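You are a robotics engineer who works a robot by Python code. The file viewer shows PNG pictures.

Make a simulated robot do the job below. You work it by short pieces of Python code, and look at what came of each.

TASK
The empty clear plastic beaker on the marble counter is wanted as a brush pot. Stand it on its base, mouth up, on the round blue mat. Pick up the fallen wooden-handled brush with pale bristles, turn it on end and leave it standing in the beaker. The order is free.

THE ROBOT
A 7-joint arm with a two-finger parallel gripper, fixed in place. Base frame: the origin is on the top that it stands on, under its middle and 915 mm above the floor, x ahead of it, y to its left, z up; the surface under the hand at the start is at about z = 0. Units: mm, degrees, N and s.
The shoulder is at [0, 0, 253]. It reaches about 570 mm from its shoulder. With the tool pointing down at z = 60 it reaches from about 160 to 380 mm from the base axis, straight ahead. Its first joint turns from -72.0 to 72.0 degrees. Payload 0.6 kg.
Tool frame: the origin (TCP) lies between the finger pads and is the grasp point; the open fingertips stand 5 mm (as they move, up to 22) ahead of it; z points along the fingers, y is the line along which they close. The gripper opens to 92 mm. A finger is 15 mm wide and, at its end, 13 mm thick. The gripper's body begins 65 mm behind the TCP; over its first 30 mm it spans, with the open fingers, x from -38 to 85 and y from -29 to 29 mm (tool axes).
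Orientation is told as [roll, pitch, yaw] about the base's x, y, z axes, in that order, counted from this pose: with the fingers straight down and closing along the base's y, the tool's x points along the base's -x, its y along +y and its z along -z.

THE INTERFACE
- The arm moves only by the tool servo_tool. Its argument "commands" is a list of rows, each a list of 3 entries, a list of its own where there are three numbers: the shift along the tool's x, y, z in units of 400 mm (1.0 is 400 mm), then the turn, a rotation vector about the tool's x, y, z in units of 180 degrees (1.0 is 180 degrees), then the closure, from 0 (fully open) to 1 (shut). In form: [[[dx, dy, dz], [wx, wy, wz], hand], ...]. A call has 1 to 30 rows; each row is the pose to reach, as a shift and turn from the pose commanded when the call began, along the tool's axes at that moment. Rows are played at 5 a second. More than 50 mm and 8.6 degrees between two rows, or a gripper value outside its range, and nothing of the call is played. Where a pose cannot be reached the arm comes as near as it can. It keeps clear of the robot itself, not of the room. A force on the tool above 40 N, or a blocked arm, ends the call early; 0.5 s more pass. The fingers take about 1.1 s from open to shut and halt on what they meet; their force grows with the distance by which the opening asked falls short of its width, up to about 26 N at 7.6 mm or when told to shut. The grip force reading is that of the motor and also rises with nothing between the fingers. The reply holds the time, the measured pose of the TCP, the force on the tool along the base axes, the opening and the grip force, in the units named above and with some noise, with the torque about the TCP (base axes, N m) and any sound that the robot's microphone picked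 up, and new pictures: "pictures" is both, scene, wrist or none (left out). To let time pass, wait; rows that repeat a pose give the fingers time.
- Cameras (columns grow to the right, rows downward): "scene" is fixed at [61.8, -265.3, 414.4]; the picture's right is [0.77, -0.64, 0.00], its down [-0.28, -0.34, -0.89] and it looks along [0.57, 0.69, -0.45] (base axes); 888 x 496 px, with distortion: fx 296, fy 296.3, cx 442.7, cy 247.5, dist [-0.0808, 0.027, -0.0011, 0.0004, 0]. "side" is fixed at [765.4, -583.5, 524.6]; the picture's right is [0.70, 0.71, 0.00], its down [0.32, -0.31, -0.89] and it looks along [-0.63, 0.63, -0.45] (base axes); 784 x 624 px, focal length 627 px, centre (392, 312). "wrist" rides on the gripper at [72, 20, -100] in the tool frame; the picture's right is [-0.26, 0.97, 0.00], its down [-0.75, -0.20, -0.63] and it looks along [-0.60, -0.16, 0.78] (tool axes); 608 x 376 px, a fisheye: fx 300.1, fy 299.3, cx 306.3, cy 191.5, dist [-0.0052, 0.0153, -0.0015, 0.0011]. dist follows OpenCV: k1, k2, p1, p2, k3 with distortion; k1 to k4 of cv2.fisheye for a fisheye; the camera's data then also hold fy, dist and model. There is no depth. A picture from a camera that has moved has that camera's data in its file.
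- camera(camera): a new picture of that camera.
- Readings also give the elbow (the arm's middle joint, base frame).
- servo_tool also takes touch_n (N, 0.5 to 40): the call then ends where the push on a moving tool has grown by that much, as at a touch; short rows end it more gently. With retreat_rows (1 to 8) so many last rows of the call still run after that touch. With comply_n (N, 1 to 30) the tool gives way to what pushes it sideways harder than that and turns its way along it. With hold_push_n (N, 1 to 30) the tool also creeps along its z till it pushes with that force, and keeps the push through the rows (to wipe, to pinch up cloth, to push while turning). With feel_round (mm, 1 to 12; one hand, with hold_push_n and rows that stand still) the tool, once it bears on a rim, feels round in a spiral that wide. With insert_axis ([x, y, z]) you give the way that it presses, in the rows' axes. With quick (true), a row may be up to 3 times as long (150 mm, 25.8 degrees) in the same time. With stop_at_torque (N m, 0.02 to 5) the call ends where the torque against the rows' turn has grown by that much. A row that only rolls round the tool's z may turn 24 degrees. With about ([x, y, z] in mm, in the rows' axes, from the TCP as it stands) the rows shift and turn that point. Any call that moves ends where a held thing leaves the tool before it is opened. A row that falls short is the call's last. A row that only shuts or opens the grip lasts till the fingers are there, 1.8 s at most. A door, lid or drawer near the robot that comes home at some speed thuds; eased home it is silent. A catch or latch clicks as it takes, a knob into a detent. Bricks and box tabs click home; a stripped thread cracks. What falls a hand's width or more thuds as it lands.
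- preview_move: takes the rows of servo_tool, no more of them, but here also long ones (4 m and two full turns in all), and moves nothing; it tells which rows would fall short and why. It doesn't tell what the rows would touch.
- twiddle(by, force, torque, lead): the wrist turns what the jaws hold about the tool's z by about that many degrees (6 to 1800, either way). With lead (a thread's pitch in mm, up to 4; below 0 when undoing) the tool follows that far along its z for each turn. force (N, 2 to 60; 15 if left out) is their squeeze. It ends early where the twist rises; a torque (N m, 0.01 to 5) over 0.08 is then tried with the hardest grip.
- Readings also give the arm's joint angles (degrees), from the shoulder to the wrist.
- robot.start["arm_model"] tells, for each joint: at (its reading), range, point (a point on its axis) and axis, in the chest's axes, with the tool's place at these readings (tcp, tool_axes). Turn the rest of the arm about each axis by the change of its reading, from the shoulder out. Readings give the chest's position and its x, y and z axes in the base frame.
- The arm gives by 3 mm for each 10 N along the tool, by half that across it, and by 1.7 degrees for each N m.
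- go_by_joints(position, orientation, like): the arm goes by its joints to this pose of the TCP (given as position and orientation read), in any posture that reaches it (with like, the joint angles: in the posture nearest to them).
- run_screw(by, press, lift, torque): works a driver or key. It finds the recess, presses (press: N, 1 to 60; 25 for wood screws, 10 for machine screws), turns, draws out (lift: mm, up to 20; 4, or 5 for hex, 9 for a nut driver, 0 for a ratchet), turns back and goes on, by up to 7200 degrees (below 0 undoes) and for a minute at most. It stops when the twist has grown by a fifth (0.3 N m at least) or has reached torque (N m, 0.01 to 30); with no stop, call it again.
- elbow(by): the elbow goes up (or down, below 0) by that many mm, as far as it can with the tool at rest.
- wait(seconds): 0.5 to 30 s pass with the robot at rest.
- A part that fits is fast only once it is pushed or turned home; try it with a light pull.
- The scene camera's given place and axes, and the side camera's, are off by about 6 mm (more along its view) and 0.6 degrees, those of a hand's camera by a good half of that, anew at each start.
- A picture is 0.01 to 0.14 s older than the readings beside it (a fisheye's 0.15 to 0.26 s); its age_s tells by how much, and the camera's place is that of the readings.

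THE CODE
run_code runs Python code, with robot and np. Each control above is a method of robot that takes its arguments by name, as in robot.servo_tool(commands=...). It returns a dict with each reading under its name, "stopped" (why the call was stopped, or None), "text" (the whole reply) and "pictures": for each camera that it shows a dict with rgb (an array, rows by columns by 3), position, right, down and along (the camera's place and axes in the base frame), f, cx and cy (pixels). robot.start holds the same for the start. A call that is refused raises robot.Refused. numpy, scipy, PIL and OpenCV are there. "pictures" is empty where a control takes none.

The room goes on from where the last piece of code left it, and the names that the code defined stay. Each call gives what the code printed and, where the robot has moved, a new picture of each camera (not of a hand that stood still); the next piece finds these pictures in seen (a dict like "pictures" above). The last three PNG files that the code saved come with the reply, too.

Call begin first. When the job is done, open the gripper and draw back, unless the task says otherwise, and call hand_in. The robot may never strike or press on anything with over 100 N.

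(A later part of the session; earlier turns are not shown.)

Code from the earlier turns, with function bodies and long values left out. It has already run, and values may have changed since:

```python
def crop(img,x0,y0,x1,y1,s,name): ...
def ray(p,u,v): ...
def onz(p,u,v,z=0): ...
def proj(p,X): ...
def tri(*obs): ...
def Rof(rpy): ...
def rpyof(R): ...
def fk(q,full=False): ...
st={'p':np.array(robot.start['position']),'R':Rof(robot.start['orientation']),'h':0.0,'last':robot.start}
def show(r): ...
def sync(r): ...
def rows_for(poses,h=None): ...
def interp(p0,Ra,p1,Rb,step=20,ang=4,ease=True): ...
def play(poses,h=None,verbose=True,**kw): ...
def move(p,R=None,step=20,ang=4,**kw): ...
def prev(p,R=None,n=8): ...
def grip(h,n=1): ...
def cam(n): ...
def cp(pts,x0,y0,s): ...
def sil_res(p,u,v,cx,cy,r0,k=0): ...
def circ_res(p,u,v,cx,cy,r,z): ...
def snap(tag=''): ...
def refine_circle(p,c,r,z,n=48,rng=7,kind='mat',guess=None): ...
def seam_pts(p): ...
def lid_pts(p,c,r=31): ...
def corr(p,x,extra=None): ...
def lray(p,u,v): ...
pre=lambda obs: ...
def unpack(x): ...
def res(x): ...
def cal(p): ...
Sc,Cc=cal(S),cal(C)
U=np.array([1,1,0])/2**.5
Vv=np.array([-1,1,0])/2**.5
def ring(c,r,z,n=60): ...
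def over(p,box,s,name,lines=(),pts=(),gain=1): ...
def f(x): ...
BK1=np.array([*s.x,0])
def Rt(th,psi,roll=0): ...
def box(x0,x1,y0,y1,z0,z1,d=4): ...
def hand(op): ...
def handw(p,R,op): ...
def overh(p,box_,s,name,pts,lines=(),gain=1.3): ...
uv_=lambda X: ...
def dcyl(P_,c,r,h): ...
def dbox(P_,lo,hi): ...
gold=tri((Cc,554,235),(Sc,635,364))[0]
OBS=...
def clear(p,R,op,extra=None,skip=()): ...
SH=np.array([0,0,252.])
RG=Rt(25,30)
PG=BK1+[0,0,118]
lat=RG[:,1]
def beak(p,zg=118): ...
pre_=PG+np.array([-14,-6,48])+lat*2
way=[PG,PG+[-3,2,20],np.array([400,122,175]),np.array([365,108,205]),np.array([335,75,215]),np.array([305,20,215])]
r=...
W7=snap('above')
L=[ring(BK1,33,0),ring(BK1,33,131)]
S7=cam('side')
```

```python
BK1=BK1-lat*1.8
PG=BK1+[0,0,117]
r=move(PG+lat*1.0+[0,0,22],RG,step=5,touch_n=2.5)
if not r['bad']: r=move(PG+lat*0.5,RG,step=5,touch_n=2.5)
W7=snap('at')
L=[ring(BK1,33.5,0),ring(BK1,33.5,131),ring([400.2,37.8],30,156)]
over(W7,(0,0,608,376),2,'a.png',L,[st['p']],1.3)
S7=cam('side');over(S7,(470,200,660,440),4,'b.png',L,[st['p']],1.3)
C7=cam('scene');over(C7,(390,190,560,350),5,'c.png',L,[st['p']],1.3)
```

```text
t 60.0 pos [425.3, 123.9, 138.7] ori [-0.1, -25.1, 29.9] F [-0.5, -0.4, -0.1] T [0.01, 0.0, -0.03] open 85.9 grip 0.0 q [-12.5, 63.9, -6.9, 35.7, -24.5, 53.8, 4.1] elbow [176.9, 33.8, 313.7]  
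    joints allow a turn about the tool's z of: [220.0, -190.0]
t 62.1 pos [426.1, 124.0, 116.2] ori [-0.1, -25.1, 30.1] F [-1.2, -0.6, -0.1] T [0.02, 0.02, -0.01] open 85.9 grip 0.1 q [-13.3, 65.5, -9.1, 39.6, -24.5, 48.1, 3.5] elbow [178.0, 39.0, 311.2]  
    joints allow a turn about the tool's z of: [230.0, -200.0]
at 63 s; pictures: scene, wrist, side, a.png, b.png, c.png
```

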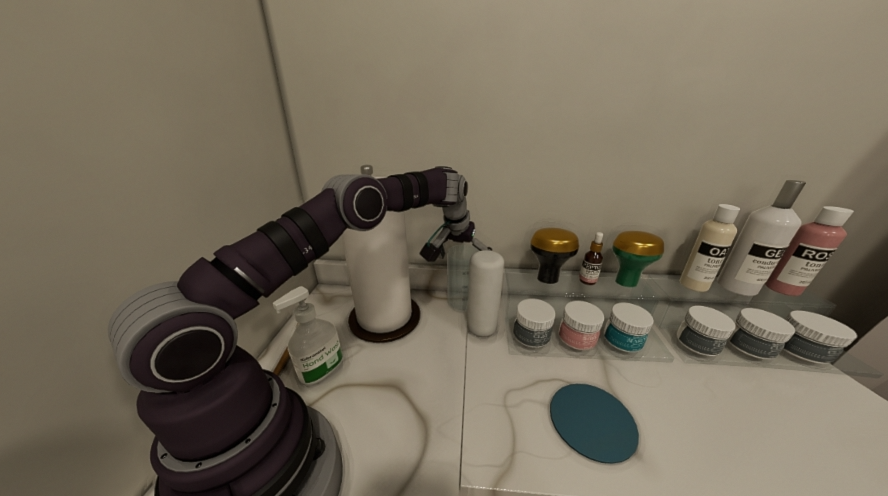

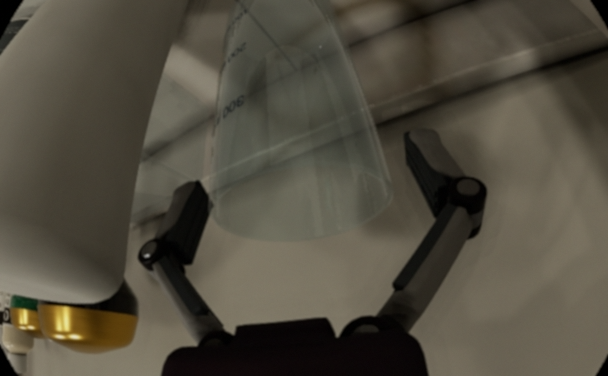

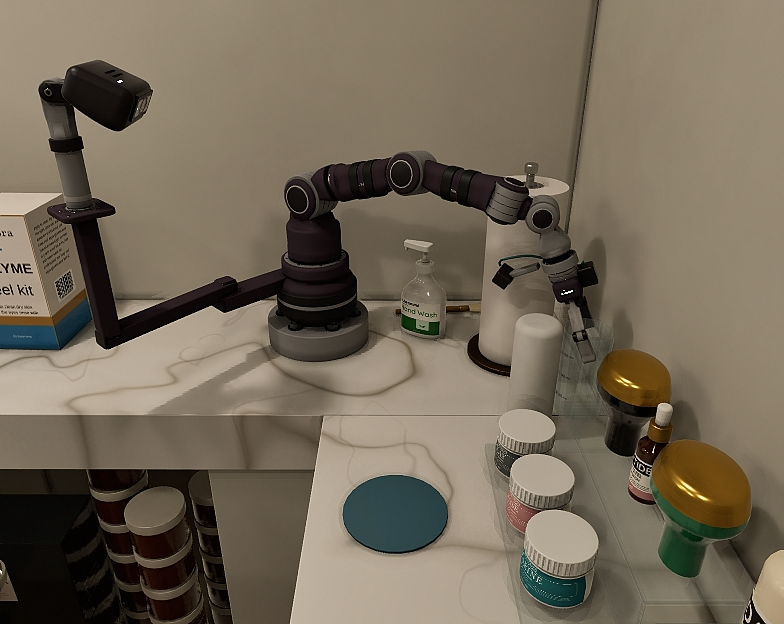

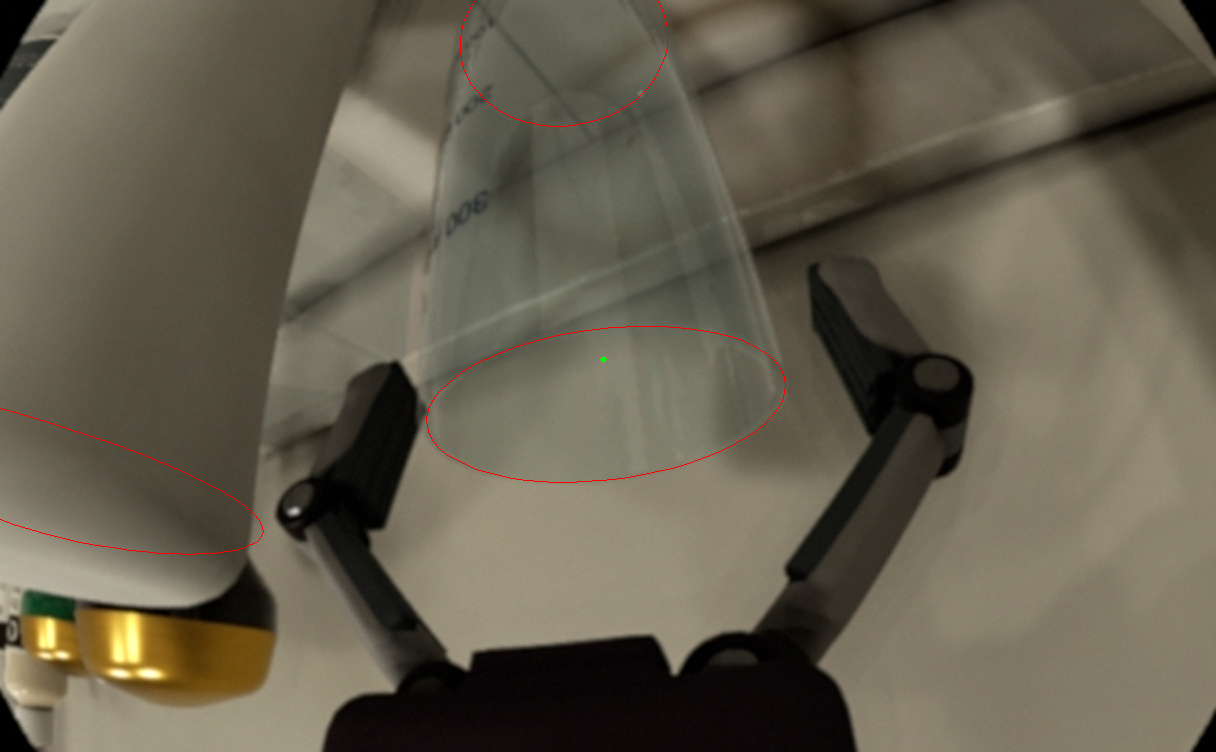

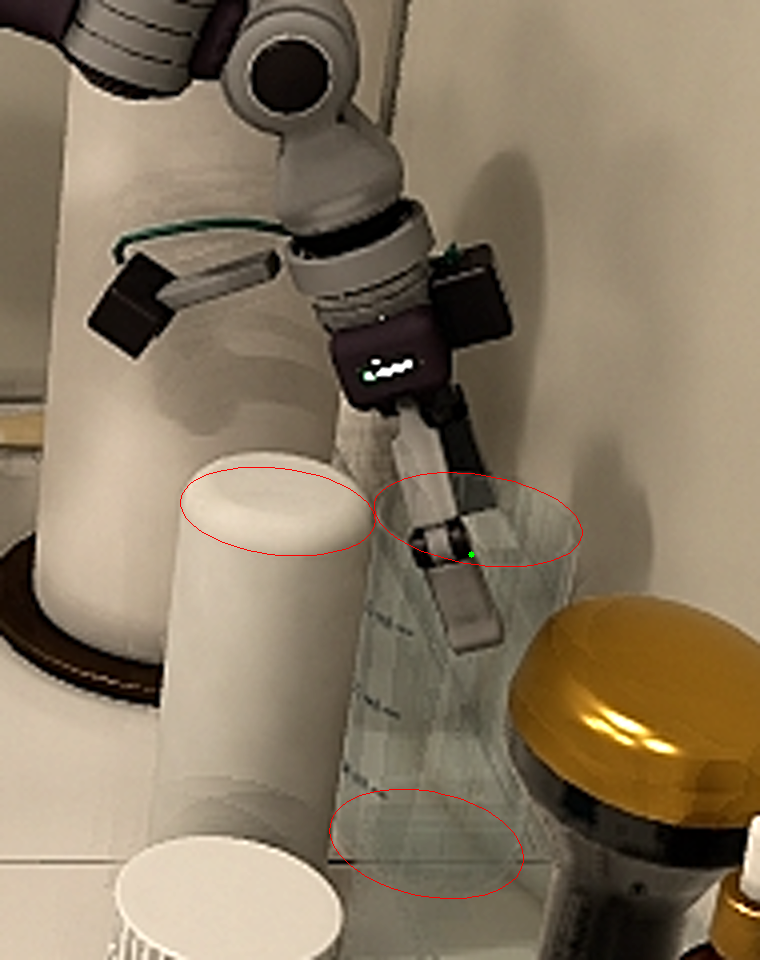

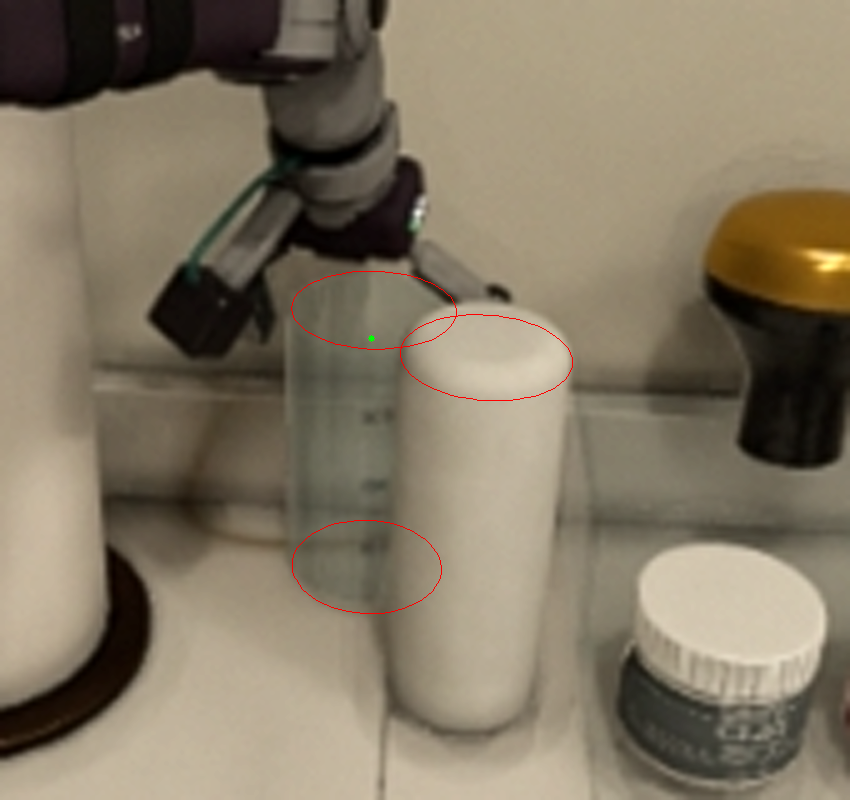

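```python
r=grip(1-73/92,2)
r=grip(1-61.5/92,4)
r=robot.wait(seconds=0.5);show(r)
```

```text
t 63.6 pos [426.1, 124.1, 116.0] ori [-0.1, -25.1, 30.1] F [0.1, -0.4, -0.4] T [0.03, 0.04, 0.0] open 72.7 grip 0.0 q [-13.3, 65.6, -9.1, 39.5, -24.4, 48.2, 3.5] elbow [176.5, 38.5, 309.7]  
    mean force: [0.12, 0.05, 0.17] | joints allow a turn about the tool's z of: [230.0, -200.0]
t 65.0 pos [426.1, 124.0, 116.2] ori [-0.1, -25.1, 30.1] F [0.8, -0.9, 0.4] T [-0.01, 0.0, 0.04] open 66.9 grip 15.4 q [-13.3, 65.5, -9.1, 39.5, -24.4, 48.2, 3.5] elbow [176.5, 38.5, 309.7]  
    mean force: [0.25, -0.11, 0.17] | joints allow a turn about the tool's z of: [230.0, -200.0]
t 65.6 pos [426.1, 124.0, 116.2] ori [-0.1, -25.1, 30.1] F [0.0, -0.6, 0.0] T [0.03, -0.04, 0.02] open 66.9 grip 15.0 q [-13.3, 65.5, -9.1, 39.5, -24.4, 48.2, 3.5] elbow [176.5, 38.5, 309.7]  
    mean force: [0.11, -0.51, -0.17]
at 66 s; pictures: scene, wrist, side
```

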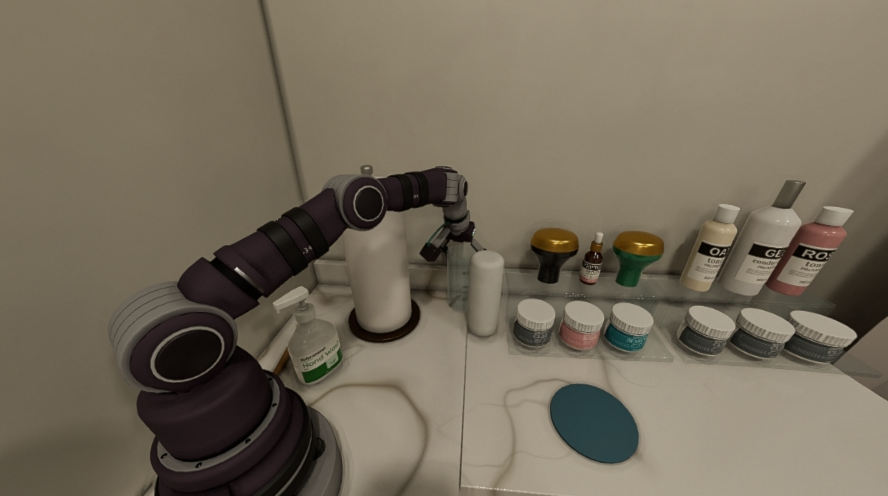

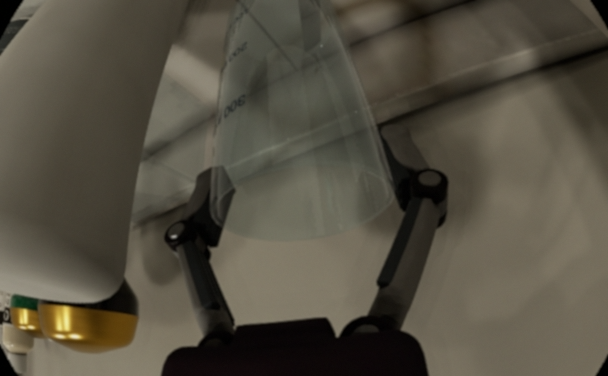

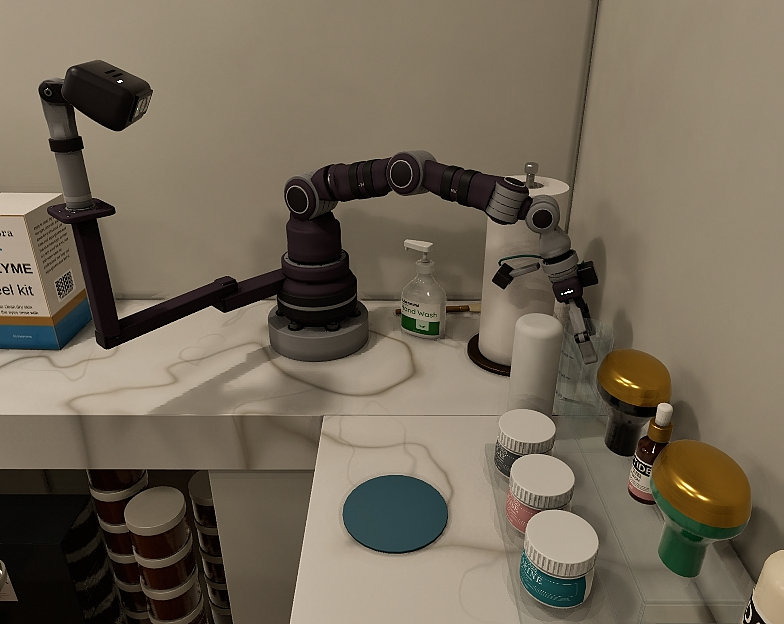

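```python
way=[st['p'].copy(),np.array([421,125,140.]),np.array([410,126,175.]),np.array([390,120,205.]),np.array([358,108,220.]),np.array([328,76,220.]),np.array([305,15,215.])]
for a,b in zip(way[:-1],way[1:]):
    for k in (0.33,0.66,1):
        p=a+(b-a)*k; print(p,round(np.linalg.norm(p-184*RG[:,2]-SH)),clear(p,RG,67,beak(p,116),skip=('table',))[:2])
r=move(way[1],RG,step=5)
if not r['bad']: r=move(way[2],RG,step=6,touch_n=3)
r=robot.wait(seconds=1);show(r)
```

```text
[424.  123.8 124.6] 369 [('splash', (6.2, 'held')), ('wcyl', (12.5, 'body'))]
[422.5 124.4 132.2] 368 [('splash', (6.8, 'held')), ('wcyl', (14.3, 'f-1'))]
[421. 125. 140.] 368 [('splash', (7.5, 'held')), ('wcyl', (13.8, 'f-1'))]
[417.4 125.3 151.6] 367 [('splash', (9.8, 'held')), ('wcyl', (13.5, 'f-1'))]
[413.7 125.7 163.1] 365 [('splash', (12.2, 'held')), ('wcyl', (16.3, 'f-1'))]
[410. 126. 175.] 365 [('splash', (14.6, 'held')), ('wcyl', (21.6, 'f-1'))]
[403.4 124.  184.9] 361 [('splash', (21.5, 'held')), ('wcyl', (21.7, 'f-1'))]
[396.8 122.  194.8] 357 [('wcyl', (20.3, 'held')), ('splash', (31.0, 'held'))]
[390. 120. 205.] 354 [('wcyl', (18.6, 'held')), ('roll', (32.2, 'f+1'))]
[379.4 116.  209.9] 345 [('wcyl', (16.8, 'held')), ('roll', (24.8, 'f+1'))]
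[368.9 112.1 214.9] 336 [('wcyl', (16.6, 'held')), ('roll', (18.4, 'f+1'))]
[358. 108. 220.] 328 [('roll', (13.1, 'f+1')), ('wcyl', (17.7, 'held'))]
[348.1  97.4 220. ] 317 [('wcyl', (15.0, 'held')), ('roll', (15.4, 'f+1'))]
[338.2  86.9 220. ] 306 [('wcyl', (14.9, 'held')), ('roll', (19.5, 'f+1'))]
[328.  76. 220.] 296 [('wcyl', (17.5, 'held')), ('roll', (23.8, 'f+1'))]
[320.4  55.9 218.3] 286 [('wcyl', (17.6, 'held')), ('roll', (39.1, 'f+1'))]
[312.8  35.7 216.7] 278 [('wcyl', (23.2, 'held')), ('roll', (56.4, 'f+1'))]
[305.  15. 215.] 272 [('wcyl', (33.8, 'held')), ('riser', (66.6, 'held'))]
t 67.5 pos [421.5, 124.7, 141.5] ori [-0.1, -25.1, 30.1] F [1.1, 0.0, -0.4] T [0.02, 0.02, 0.0] open 66.9 grip 15.1 q [-13.7, 60.9, -8.9, 41.6, -25.1, 50.7, 4.4] elbow [174.5, 39.7, 326.8]  
    joints allow a turn about the tool's z of: [230.0, -200.0]
t 70.2 pos [409.9, 126.8, 174.1] ori [-0.1, -25.1, 30.1] F [-0.8, -0.4, -1.6] T [0.01, -0.01, 0.02] open 66.9 grip 15.5 q [-14.3, 53.6, -8.5, 44.9, -26.2, 54.8, 5.8] elbow [162.2, 38.8, 351.0]  
    joints allow a turn about the tool's z of: [230.0, -200.0]
t 71.2 pos [410.0, 126.9, 174.1] ori [-0.1, -25.1, 30.0] F [0.8, -0.3, -1.1] T [0.0, -0.01, -0.01] open 66.9 grip 14.8 q [-14.3, 53.6, -8.4, 44.9, -26.2, 54.8, 5.8] elbow [162.2, 38.8, 351.0]  
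    mean force: [0.0, 0.04, -0.79]
at 71 s; pictures: scene, wrist, side
```

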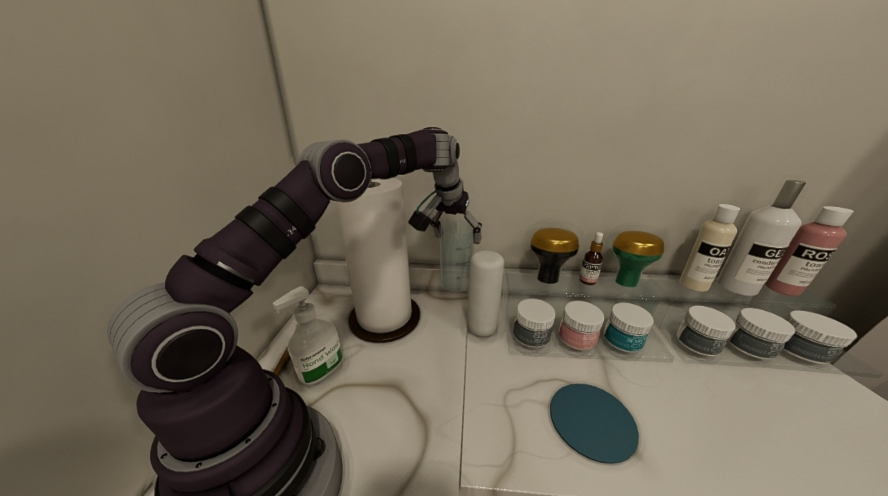

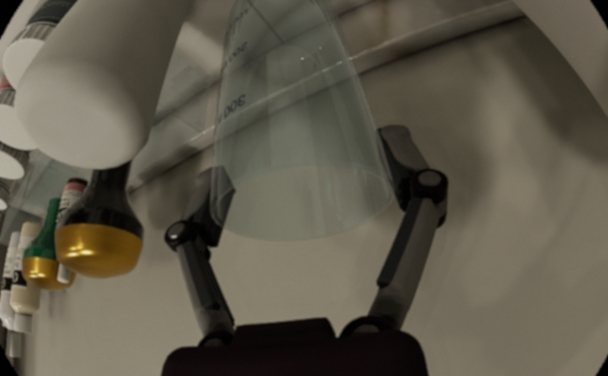

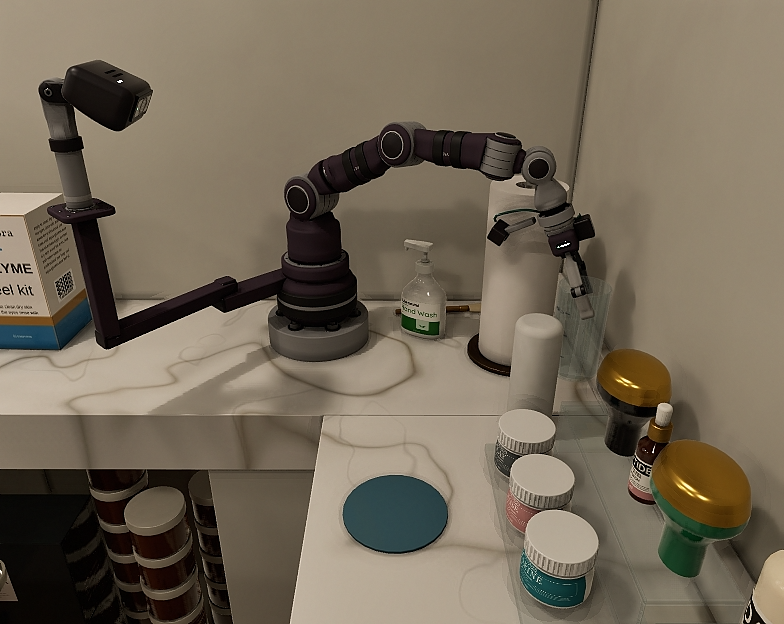

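```python
for w in way[3:]:
    r=move(w,RG,step=7,touch_n=3)
    if r['bad']: break
MAT0=np.array([384.7,-202.8,0])
RM=Rt(25,-25)
if not r['bad']:
    for p,R in interp(st['p'],st['R'],[315,-90,200],Rt(25,-10),30,8,False)+interp(np.array([315,-90,200.]),Rt(25,-10),MAT0+[0,0,150],RM,30,8,False):
        print(p,round(np.linalg.norm(p-184*R[:,2]-SH)),clear(p,R,67,beak(p,116))[:2])
    r=move([315,-90,200],Rt(25,-10),step=15)
    if not r['bad']: r=move(MAT0+[0,0,150],RM,step=12)
W8=snap('overmat')
```

```text
t 73.3 pos [391.8, 121.5, 204.5] ori [-0.1, -25.1, 30.0] F [-0.3, -0.3, -0.4] T [-0.01, 0.02, -0.03] open 66.9 grip 14.8 q [-15.6, 43.2, -10.6, 54.9, -28.2, 55.0, 6.5] elbow [142.4, 33.5, 376.0]  
    joints allow a turn about the tool's z of: [250.0, -220.0]
t 75.6 pos [358.0, 108.0, 220.3] ori [-0.1, -25.1, 30.0] F [0.0, 0.0, -1.6] T [-0.01, 0.0, -0.04] open 66.9 grip 15.4 q [-20.4, 29.7, -17.1, 73.8, -28.3, 50.0, 3.4] elbow [107.8, 32.3, 406.6]  
    joints allow a turn about the tool's z of: [240.0, -210.0]
t 78.2 pos [329.5, 76.3, 220.4] ori [-0.1, -25.1, 30.0] F [0.0, -0.6, -0.1] T [0.01, -0.01, 0.01] open 66.9 grip 15.3 q [-21.6, 18.8, -23.0, 91.1, -27.5, 45.2, -4.7] elbow [79.7, 22.3, 425.7]  
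    joints allow a turn about the tool's z of: [190.0, -190.0]
t 81.7 pos [305.4, 16.0, 215.1] ori [-0.1, -25.1, 30.0] F [0.1, -0.7, -1.5] T [-0.03, -0.01, -0.03] open 66.9 grip 15.1 q [-13.8, 12.4, -29.3, 101.9, -32.6, 43.2, -16.4] elbow [61.1, 5.8, 432.5]  
    joints allow a turn about the tool's z of: [190.0, -160.0]
[306.7  -2.5 212.5] 270 [('wcyl', (37.8, 'held')), ('riser', (56.2, 'held'))]
[308.3 -20.  210. ] 268 [('wcyl', (44.5, 'held')), ('riser', (48.1, 'held'))]
[310.  -37.5 207.5] 268 [('riser', (43.2, 'held')), ('wcyl', (53.5, 'held'))]
[311.7 -55.  205. ] 270 [('riser', (42.4, 'held')), ('wcyl', (64.4, 'held'))]
[313.3 -72.5 202.5] 272 [('riser', (45.9, 'held')), ('wcyl', (71.1, 'f+1'))]
[315. -90. 200.] 275 [('riser', (52.9, 'held')), ('wcyl', (79.5, 'f+1'))]
[ 328.9 -112.6  190. ] 290 [('riser', (57.6, 'held')), ('table', (74.0, 'held'))]
[ 342.9 -135.1  180. ] 306 [('riser', (63.7, 'held')), ('table', (64.0, 'held'))]
[ 356.8 -157.7  170. ] 324 [('table', (54.0, 'held')), ('riser', (69.8, 'held'))]
[ 370.8 -180.2  160. ] 343 [('table', (44.0, 'held')), ('riser', (75.9, 'held'))]
[ 384.7 -202.8  150. ] 363 [('table', (34.0, 'held')), ('riser', (82.0, 'held'))]
t 85.3 pos [314.8, -87.8, 201.0] ori [0.0, -25.2, -10.1] F [0.0, -0.1, -1.3] T [0.01, 0.03, 0.03] open 66.9 grip 14.8 q [-7.5, 17.0, -33.9, 101.4, -18.8, 37.6, 2.0] elbow [74.2, -2.7, 427.6]  
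    joints allow a turn about the tool's z of: [170.0, -190.0]
t 89.2 pos [384.9, -201.2, 150.0] ori [-0.2, -25.1, -25.2] F [0.0, -0.3, -2.2] T [0.0, 0.0, -0.01] open 66.9 grip 14.7 q [24.4, 56.9, -18.0, 46.7, -26.8, 48.5, 18.9] elbow [151.3, -77.2, 337.9]  
    joints allow a turn about the tool's z of: [230.0, -220.0]
at 90 s; pictures: scene, wrist, side
```

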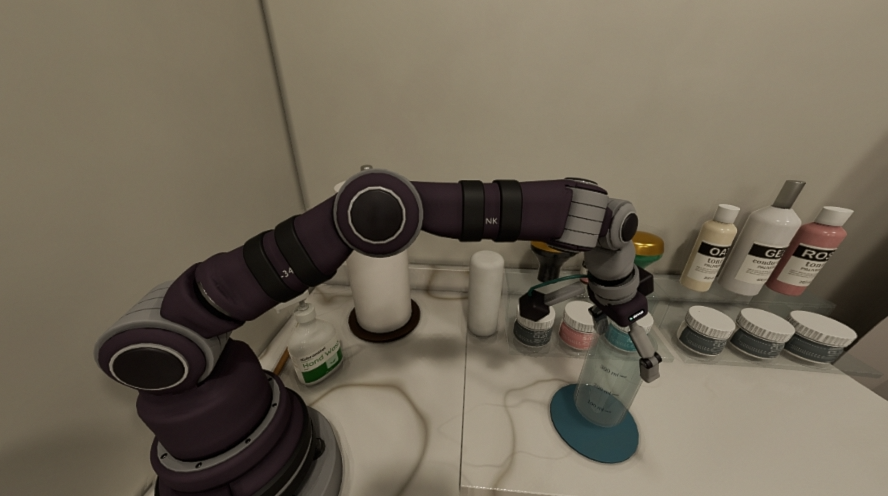

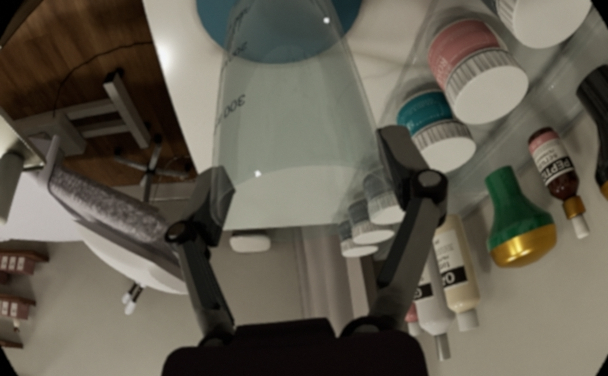

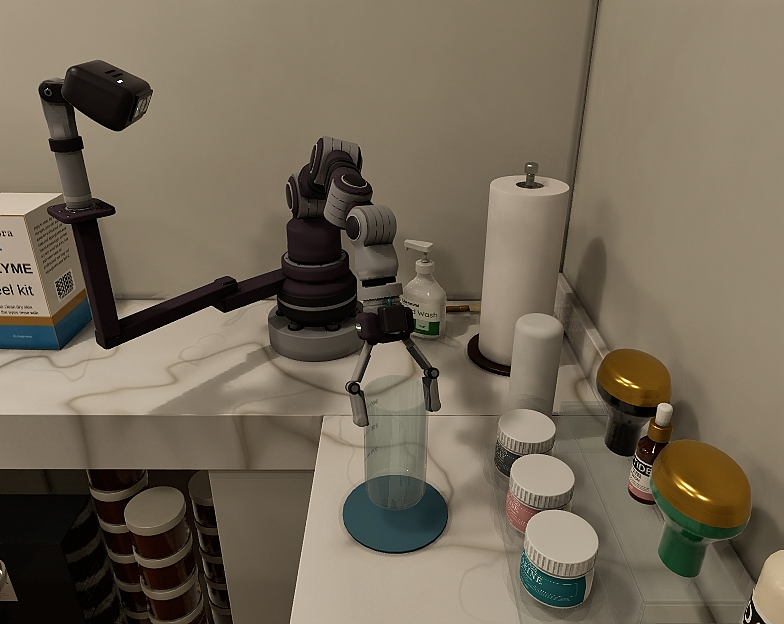

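```python
r=move(MAT0+[0,-1,127],RM,step=6)
r=play(interp(st['p'],st['R'],MAT0+[0,-1,113],RM,1.0,4,False),touch_n=1.5)
r=robot.wait(seconds=1);show(r)
S8=cam('side');over(S8,(320,300,480,570),4,'a.png',[ring(MAT0,33,3),ring(MAT0,33.5,134)],[st['p']],1.3)
```

```text
t 91.6 pos [385.7, -202.7, 128.2] ori [-0.2, -25.1, -25.2] F [0.0, 0.5, -1.8] T [0.0, 0.01, 0.0] open 66.9 grip 15.1 q [23.4, 58.9, -19.6, 50.0, -25.9, 43.2, 18.0] elbow [156.1, -75.7, 333.4]  
    joints allow a turn about the tool's z of: [230.0, -230.0]
t 93.9 pos [385.4, -202.8, 119.7] ori [-0.2, -25.1, -25.2] F [0.2, -0.2, 0.7] T [-0.04, -0.03, 0.02] open 66.9 grip 14.8 q [23.2, 59.9, -19.8, 50.5, -25.6, 41.9, 17.7] elbow [158.5, -74.9, 330.0] STOP stopped in row 9: the force on the tool changed by as much as was asked; the commanded pose now lies on the row's line, as far along as the tool got
    joints allow a turn about the tool's z of: [230.0, -230.0] | stopped in row 9: the force on the tool changed by as much as was asked; the commanded pose now lies on the row's line, as far along as the tool got
!! ended off aim by 6.8
t 94.9 pos [385.4, -202.8, 119.7] ori [-0.2, -25.1, -25.2] F [0.2, -0.2, -0.8] T [0.02, 0.0, -0.01] open 66.9 grip 15.3 q [23.2, 59.9, -19.8, 50.5, -25.6, 41.9, 17.7] elbow [158.5, -74.9, 330.0]  
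    mean force: [0.2, -0.27, -0.08]
at 95 s; pictures: scene, wrist, side, a.png
```

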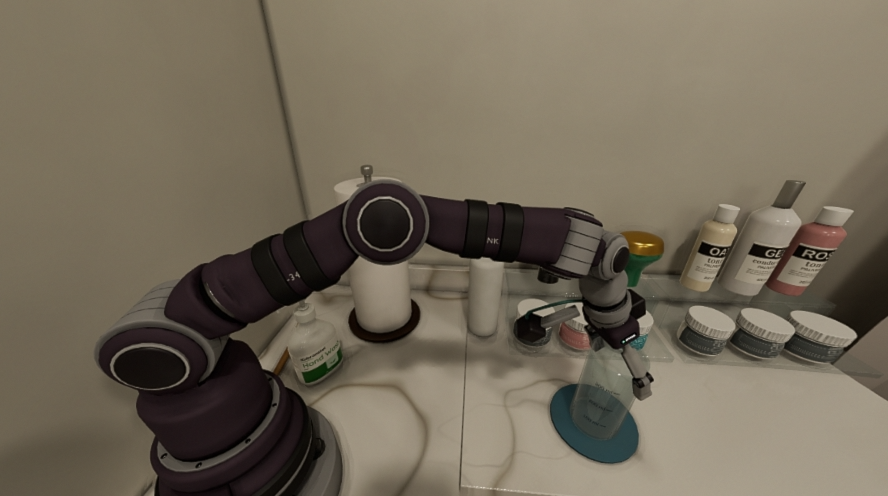

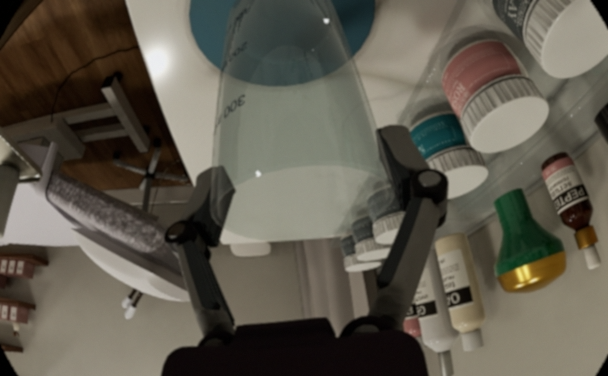

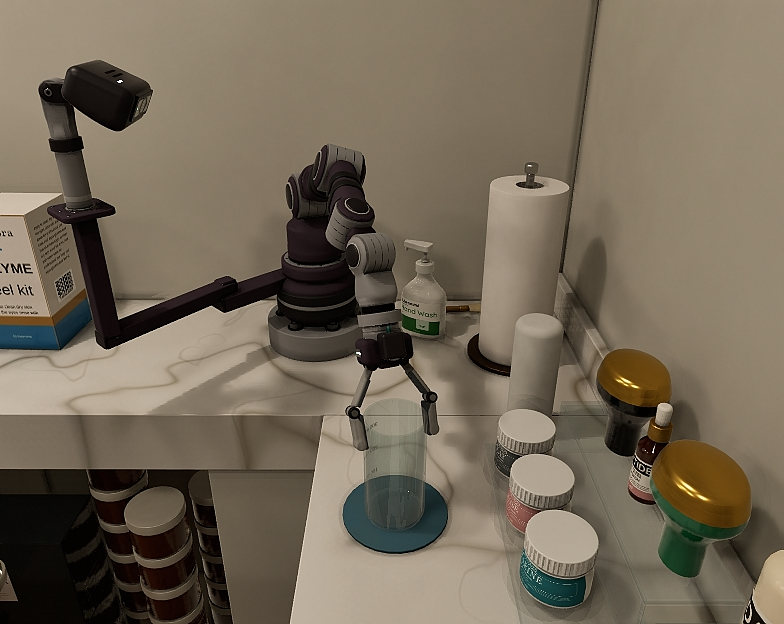

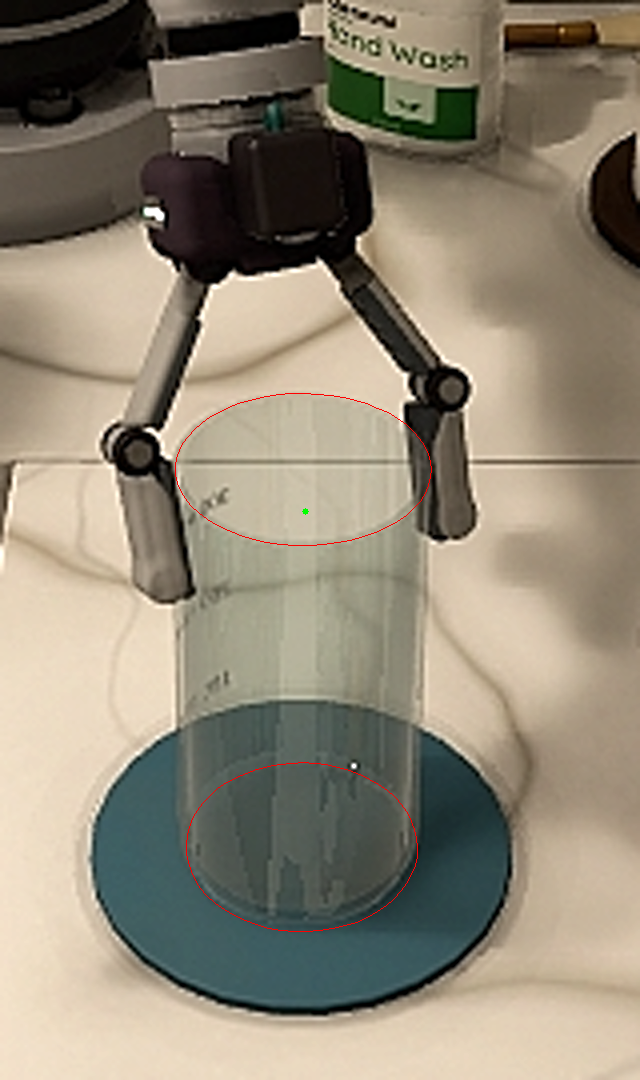

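```python
r=grip(1-74/92,3)
r=grip(0.0,2)
rad=np.array([np.cos(np.radians(-25)),np.sin(np.radians(-25)),0])
r=move(st['p']-rad*22+[0,0,60],step=8)
r=move([300,-130,240],Rt(10,-20),step=15)
W9=snap('placed')
S9=cam('side');over(S9,(320,360,480,570),4,'a.png',[ring(MAT0,33,3),ring(MAT0,33.5,134)],[],1.3)
over(W9,(150,0,450,250),4,'b.png',[ring(MAT0,33,3),ring(MAT0,33.5,134)],[],1.3)
```

```text
t 96.0 pos [385.4, -202.8, 119.7] ori [-0.2, -25.1, -25.2] F [0.4, 0.5, -0.1] T [0.0, -0.04, 0.01] open 74.3 grip 0.0 q [23.2, 59.9, -19.8, 50.5, -25.6, 41.9, 17.7] elbow [158.5, -74.9, 330.0]  
    mean force: [0.32, -0.19, 0.0] | joints allow a turn about the tool's z of: [230.0, -230.0]
t 97.0 pos [385.4, -202.8, 119.7] ori [-0.2, -25.1, -25.2] F [-0.1, 0.4, 0.1] T [-0.01, 0.03, 0.0] open 92.3 grip 0.2 q [23.2, 59.9, -19.8, 50.5, -25.6, 41.9, 17.7] elbow [158.5, -74.9, 330.0]  
    mean force: [0.05, -0.24, 0.2] | joints allow a turn about the tool's z of: [230.0, -230.0]
t 99.8 pos [364.6, -195.0, 181.2] ori [-0.2, -25.1, -25.2] F [-0.5, -0.5, 0.2] T [0.01, 0.03, 0.0] open 92.3 grip 0.1 q [21.4, 45.5, -21.6, 59.4, -28.2, 47.6, 17.6] elbow [136.6, -62.3, 374.0]  
    joints allow a turn about the tool's z of: [250.0, -240.0]
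t 102.8 pos [297.8, -131.5, 240.9] ori [0.2, -10.0, -19.9] F [0.1, -1.2, -0.4] T [0.01, 0.03, -0.02] open 92.3 grip 0.0 q [22.0, 28.5, -12.3, 64.2, -34.6, 75.6, 22.0] elbow [99.4, -47.5, 413.8]  
    joints allow a turn about the tool's z of: [250.0, -240.0]
at 103 s; pictures: scene, wrist, side, a.png, b.png
```

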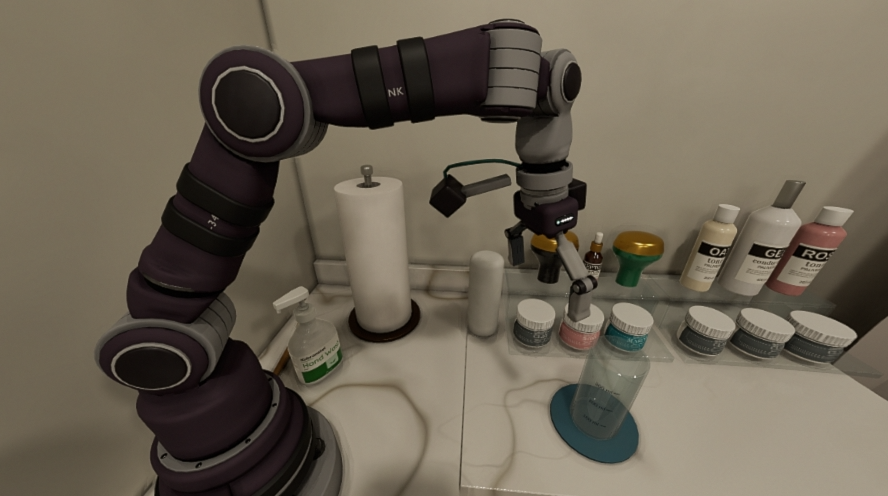

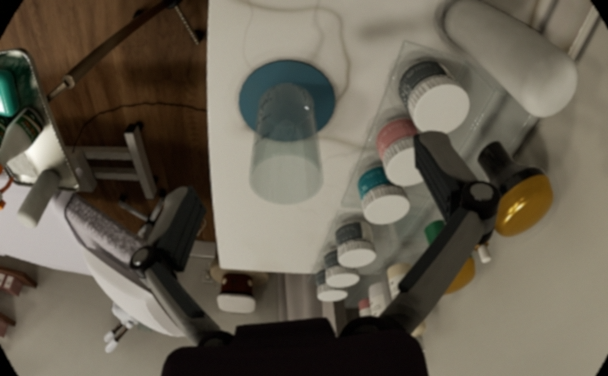

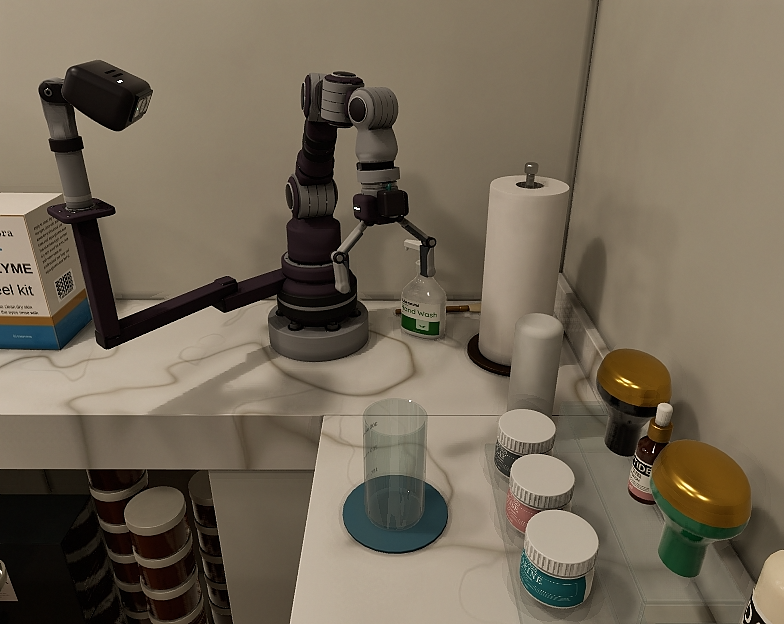

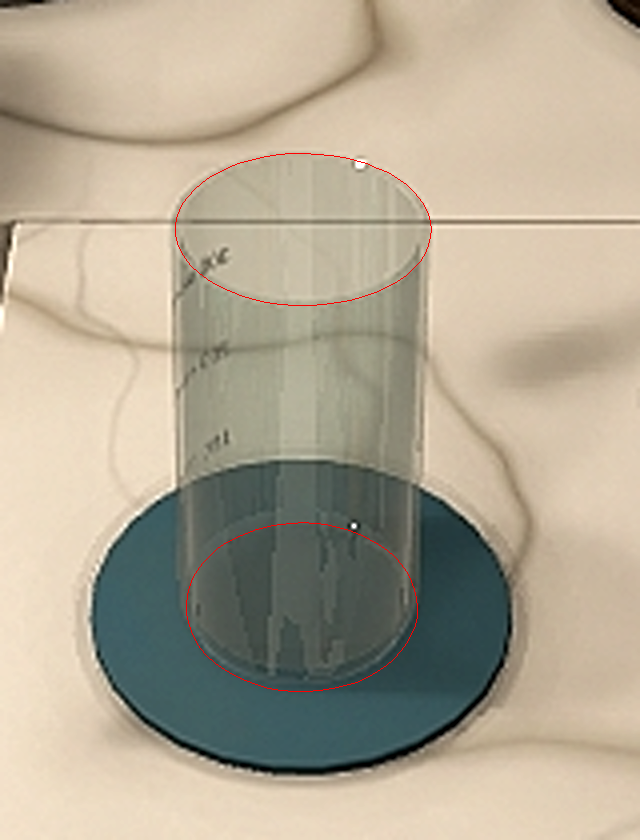

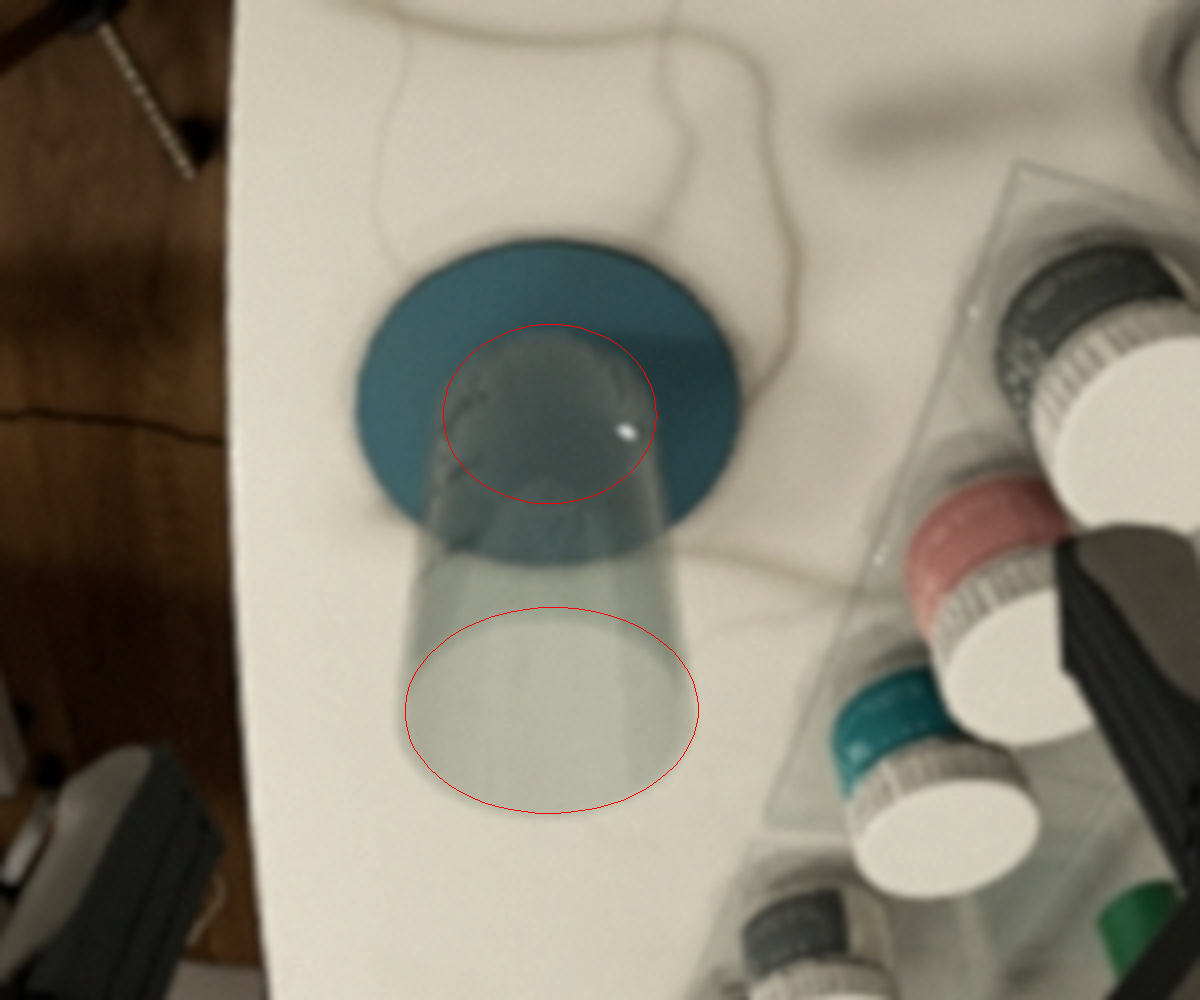

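```python
def uvz(u,v,z): return U*u+Vv*v+np.array([0,0,z])
def armpts(q):
    _,_,pts,axs=fk(q,True)
    def seg(a,b,r,n=8): return [(a+(b-a)*k,r) for k in np.linspace(0,1,n)]
    o={}
    o['upper']=seg(pts[1],pts[3],40)
    o['elbow']=seg(pts[3]-axs[3]*15,pts[3]+axs[3]*15,40,3)
    o['fore']=seg(pts[3],pts[4],33)
    o['j5']=seg(pts[4]-axs[4]*14,pts[4]+axs[4]*14,32,3)
    o['j6']=seg(pts[5]-axs[5]*10,pts[5]+axs[5]*10,29,3)
    return o
def armclear(q):
    out={}
    for k,f in OBS.items():
        out[k]=min((round(float((f(np.array([c for c,_ in v]))-np.array([r for _,r in v])).min()),1),n) for n,v in armpts(q).items())
    return sorted(out.items(),key=lambda t:t[1][0])[:3]
r=grip(1-40/92,1)
r=move([230,-20,290],[0,0,0],step=25,ang=6)
print(clear(uvz(180,55,285),Rof([0,0,50]),40))
prev(uvz(180,55,285),[0,0,50])
r=move([165,95,290],[0,0,30],step=20,ang=5); print(armclear(r['joint angles']))
r=move(uvz(180,55,285),[0,0,50],step=15); print(armclear(r['joint angles']))
B1=snap('brush1')
crop(B1['rgb'],200,0,500,260,4,'a.png')
```

```text
t 104.4 pos [297.7, -131.4, 241.0] ori [0.2, -10.0, -19.9] F [0.4, -0.2, -0.7] T [-0.02, 0.01, 0.04] open 40.1 grip 0.2 q [22.1, 28.5, -12.2, 64.2, -34.6, 75.6, 22.0] elbow [99.4, -47.5, 413.8]  
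    mean force: [0.04, 0.06, 0.32] | joints allow a turn about the tool's z of: [250.0, -240.0]
t 106.7 pos [228.5, -21.5, 291.6] ori [0.2, 0.2, 0.3] F [0.7, 0.0, 0.0] T [-0.04, 0.01, 0.0] open 40.1 grip 0.0 q [28.2, 8.1, 19.5, 78.1, -29.7, 95.1, 20.6] elbow [46.9, -17.8, 438.5]  
    joints allow a turn about the tool's z of: [260.0, -250.0]
[('wallB', (58.8, 'f+1')), ('soap', (92.6, 'f-1')), ('roll', (94.0, 'f-1'))]
every row is in reach
t 109.3 pos [163.5, 93.2, 292.4] ori [0.0, -0.2, 30.1] F [-0.2, 0.3, 0.5] T [0.0, 0.03, -0.01] open 40.1 grip 0.1 q [55.9, 6.6, 80.2, 85.9, -66.1, 97.0, 60.0] elbow [35.2, -11.2, 442.5]  
    joints allow a turn about the tool's z of: [120.0, -260.0]
[('wallB', (109.5, 'upper')), ('soap', (115.5, 'upper')), ('scam', (153.2, 'elbow'))]
t 111.9 pos [84.9, 162.6, 285.8] ori [-0.2, -0.2, 50.2] F [-0.3, -0.5, -0.2] T [0.01, 0.01, 0.0] open 40.1 grip 0.1 q [46.6, 2.3, 98.0, 89.3, -69.6, 92.6, 70.8] elbow [19.4, 14.6, 441.7]  
    joints allow a turn about the tool's z of: [100.0, -260.0]
[('wallB', (62.6, 'j6')), ('soap', (115.5, 'upper')), ('roll', (171.2, 'j5'))]
at 112 s; pictures: scene, wrist, side, a.png
```

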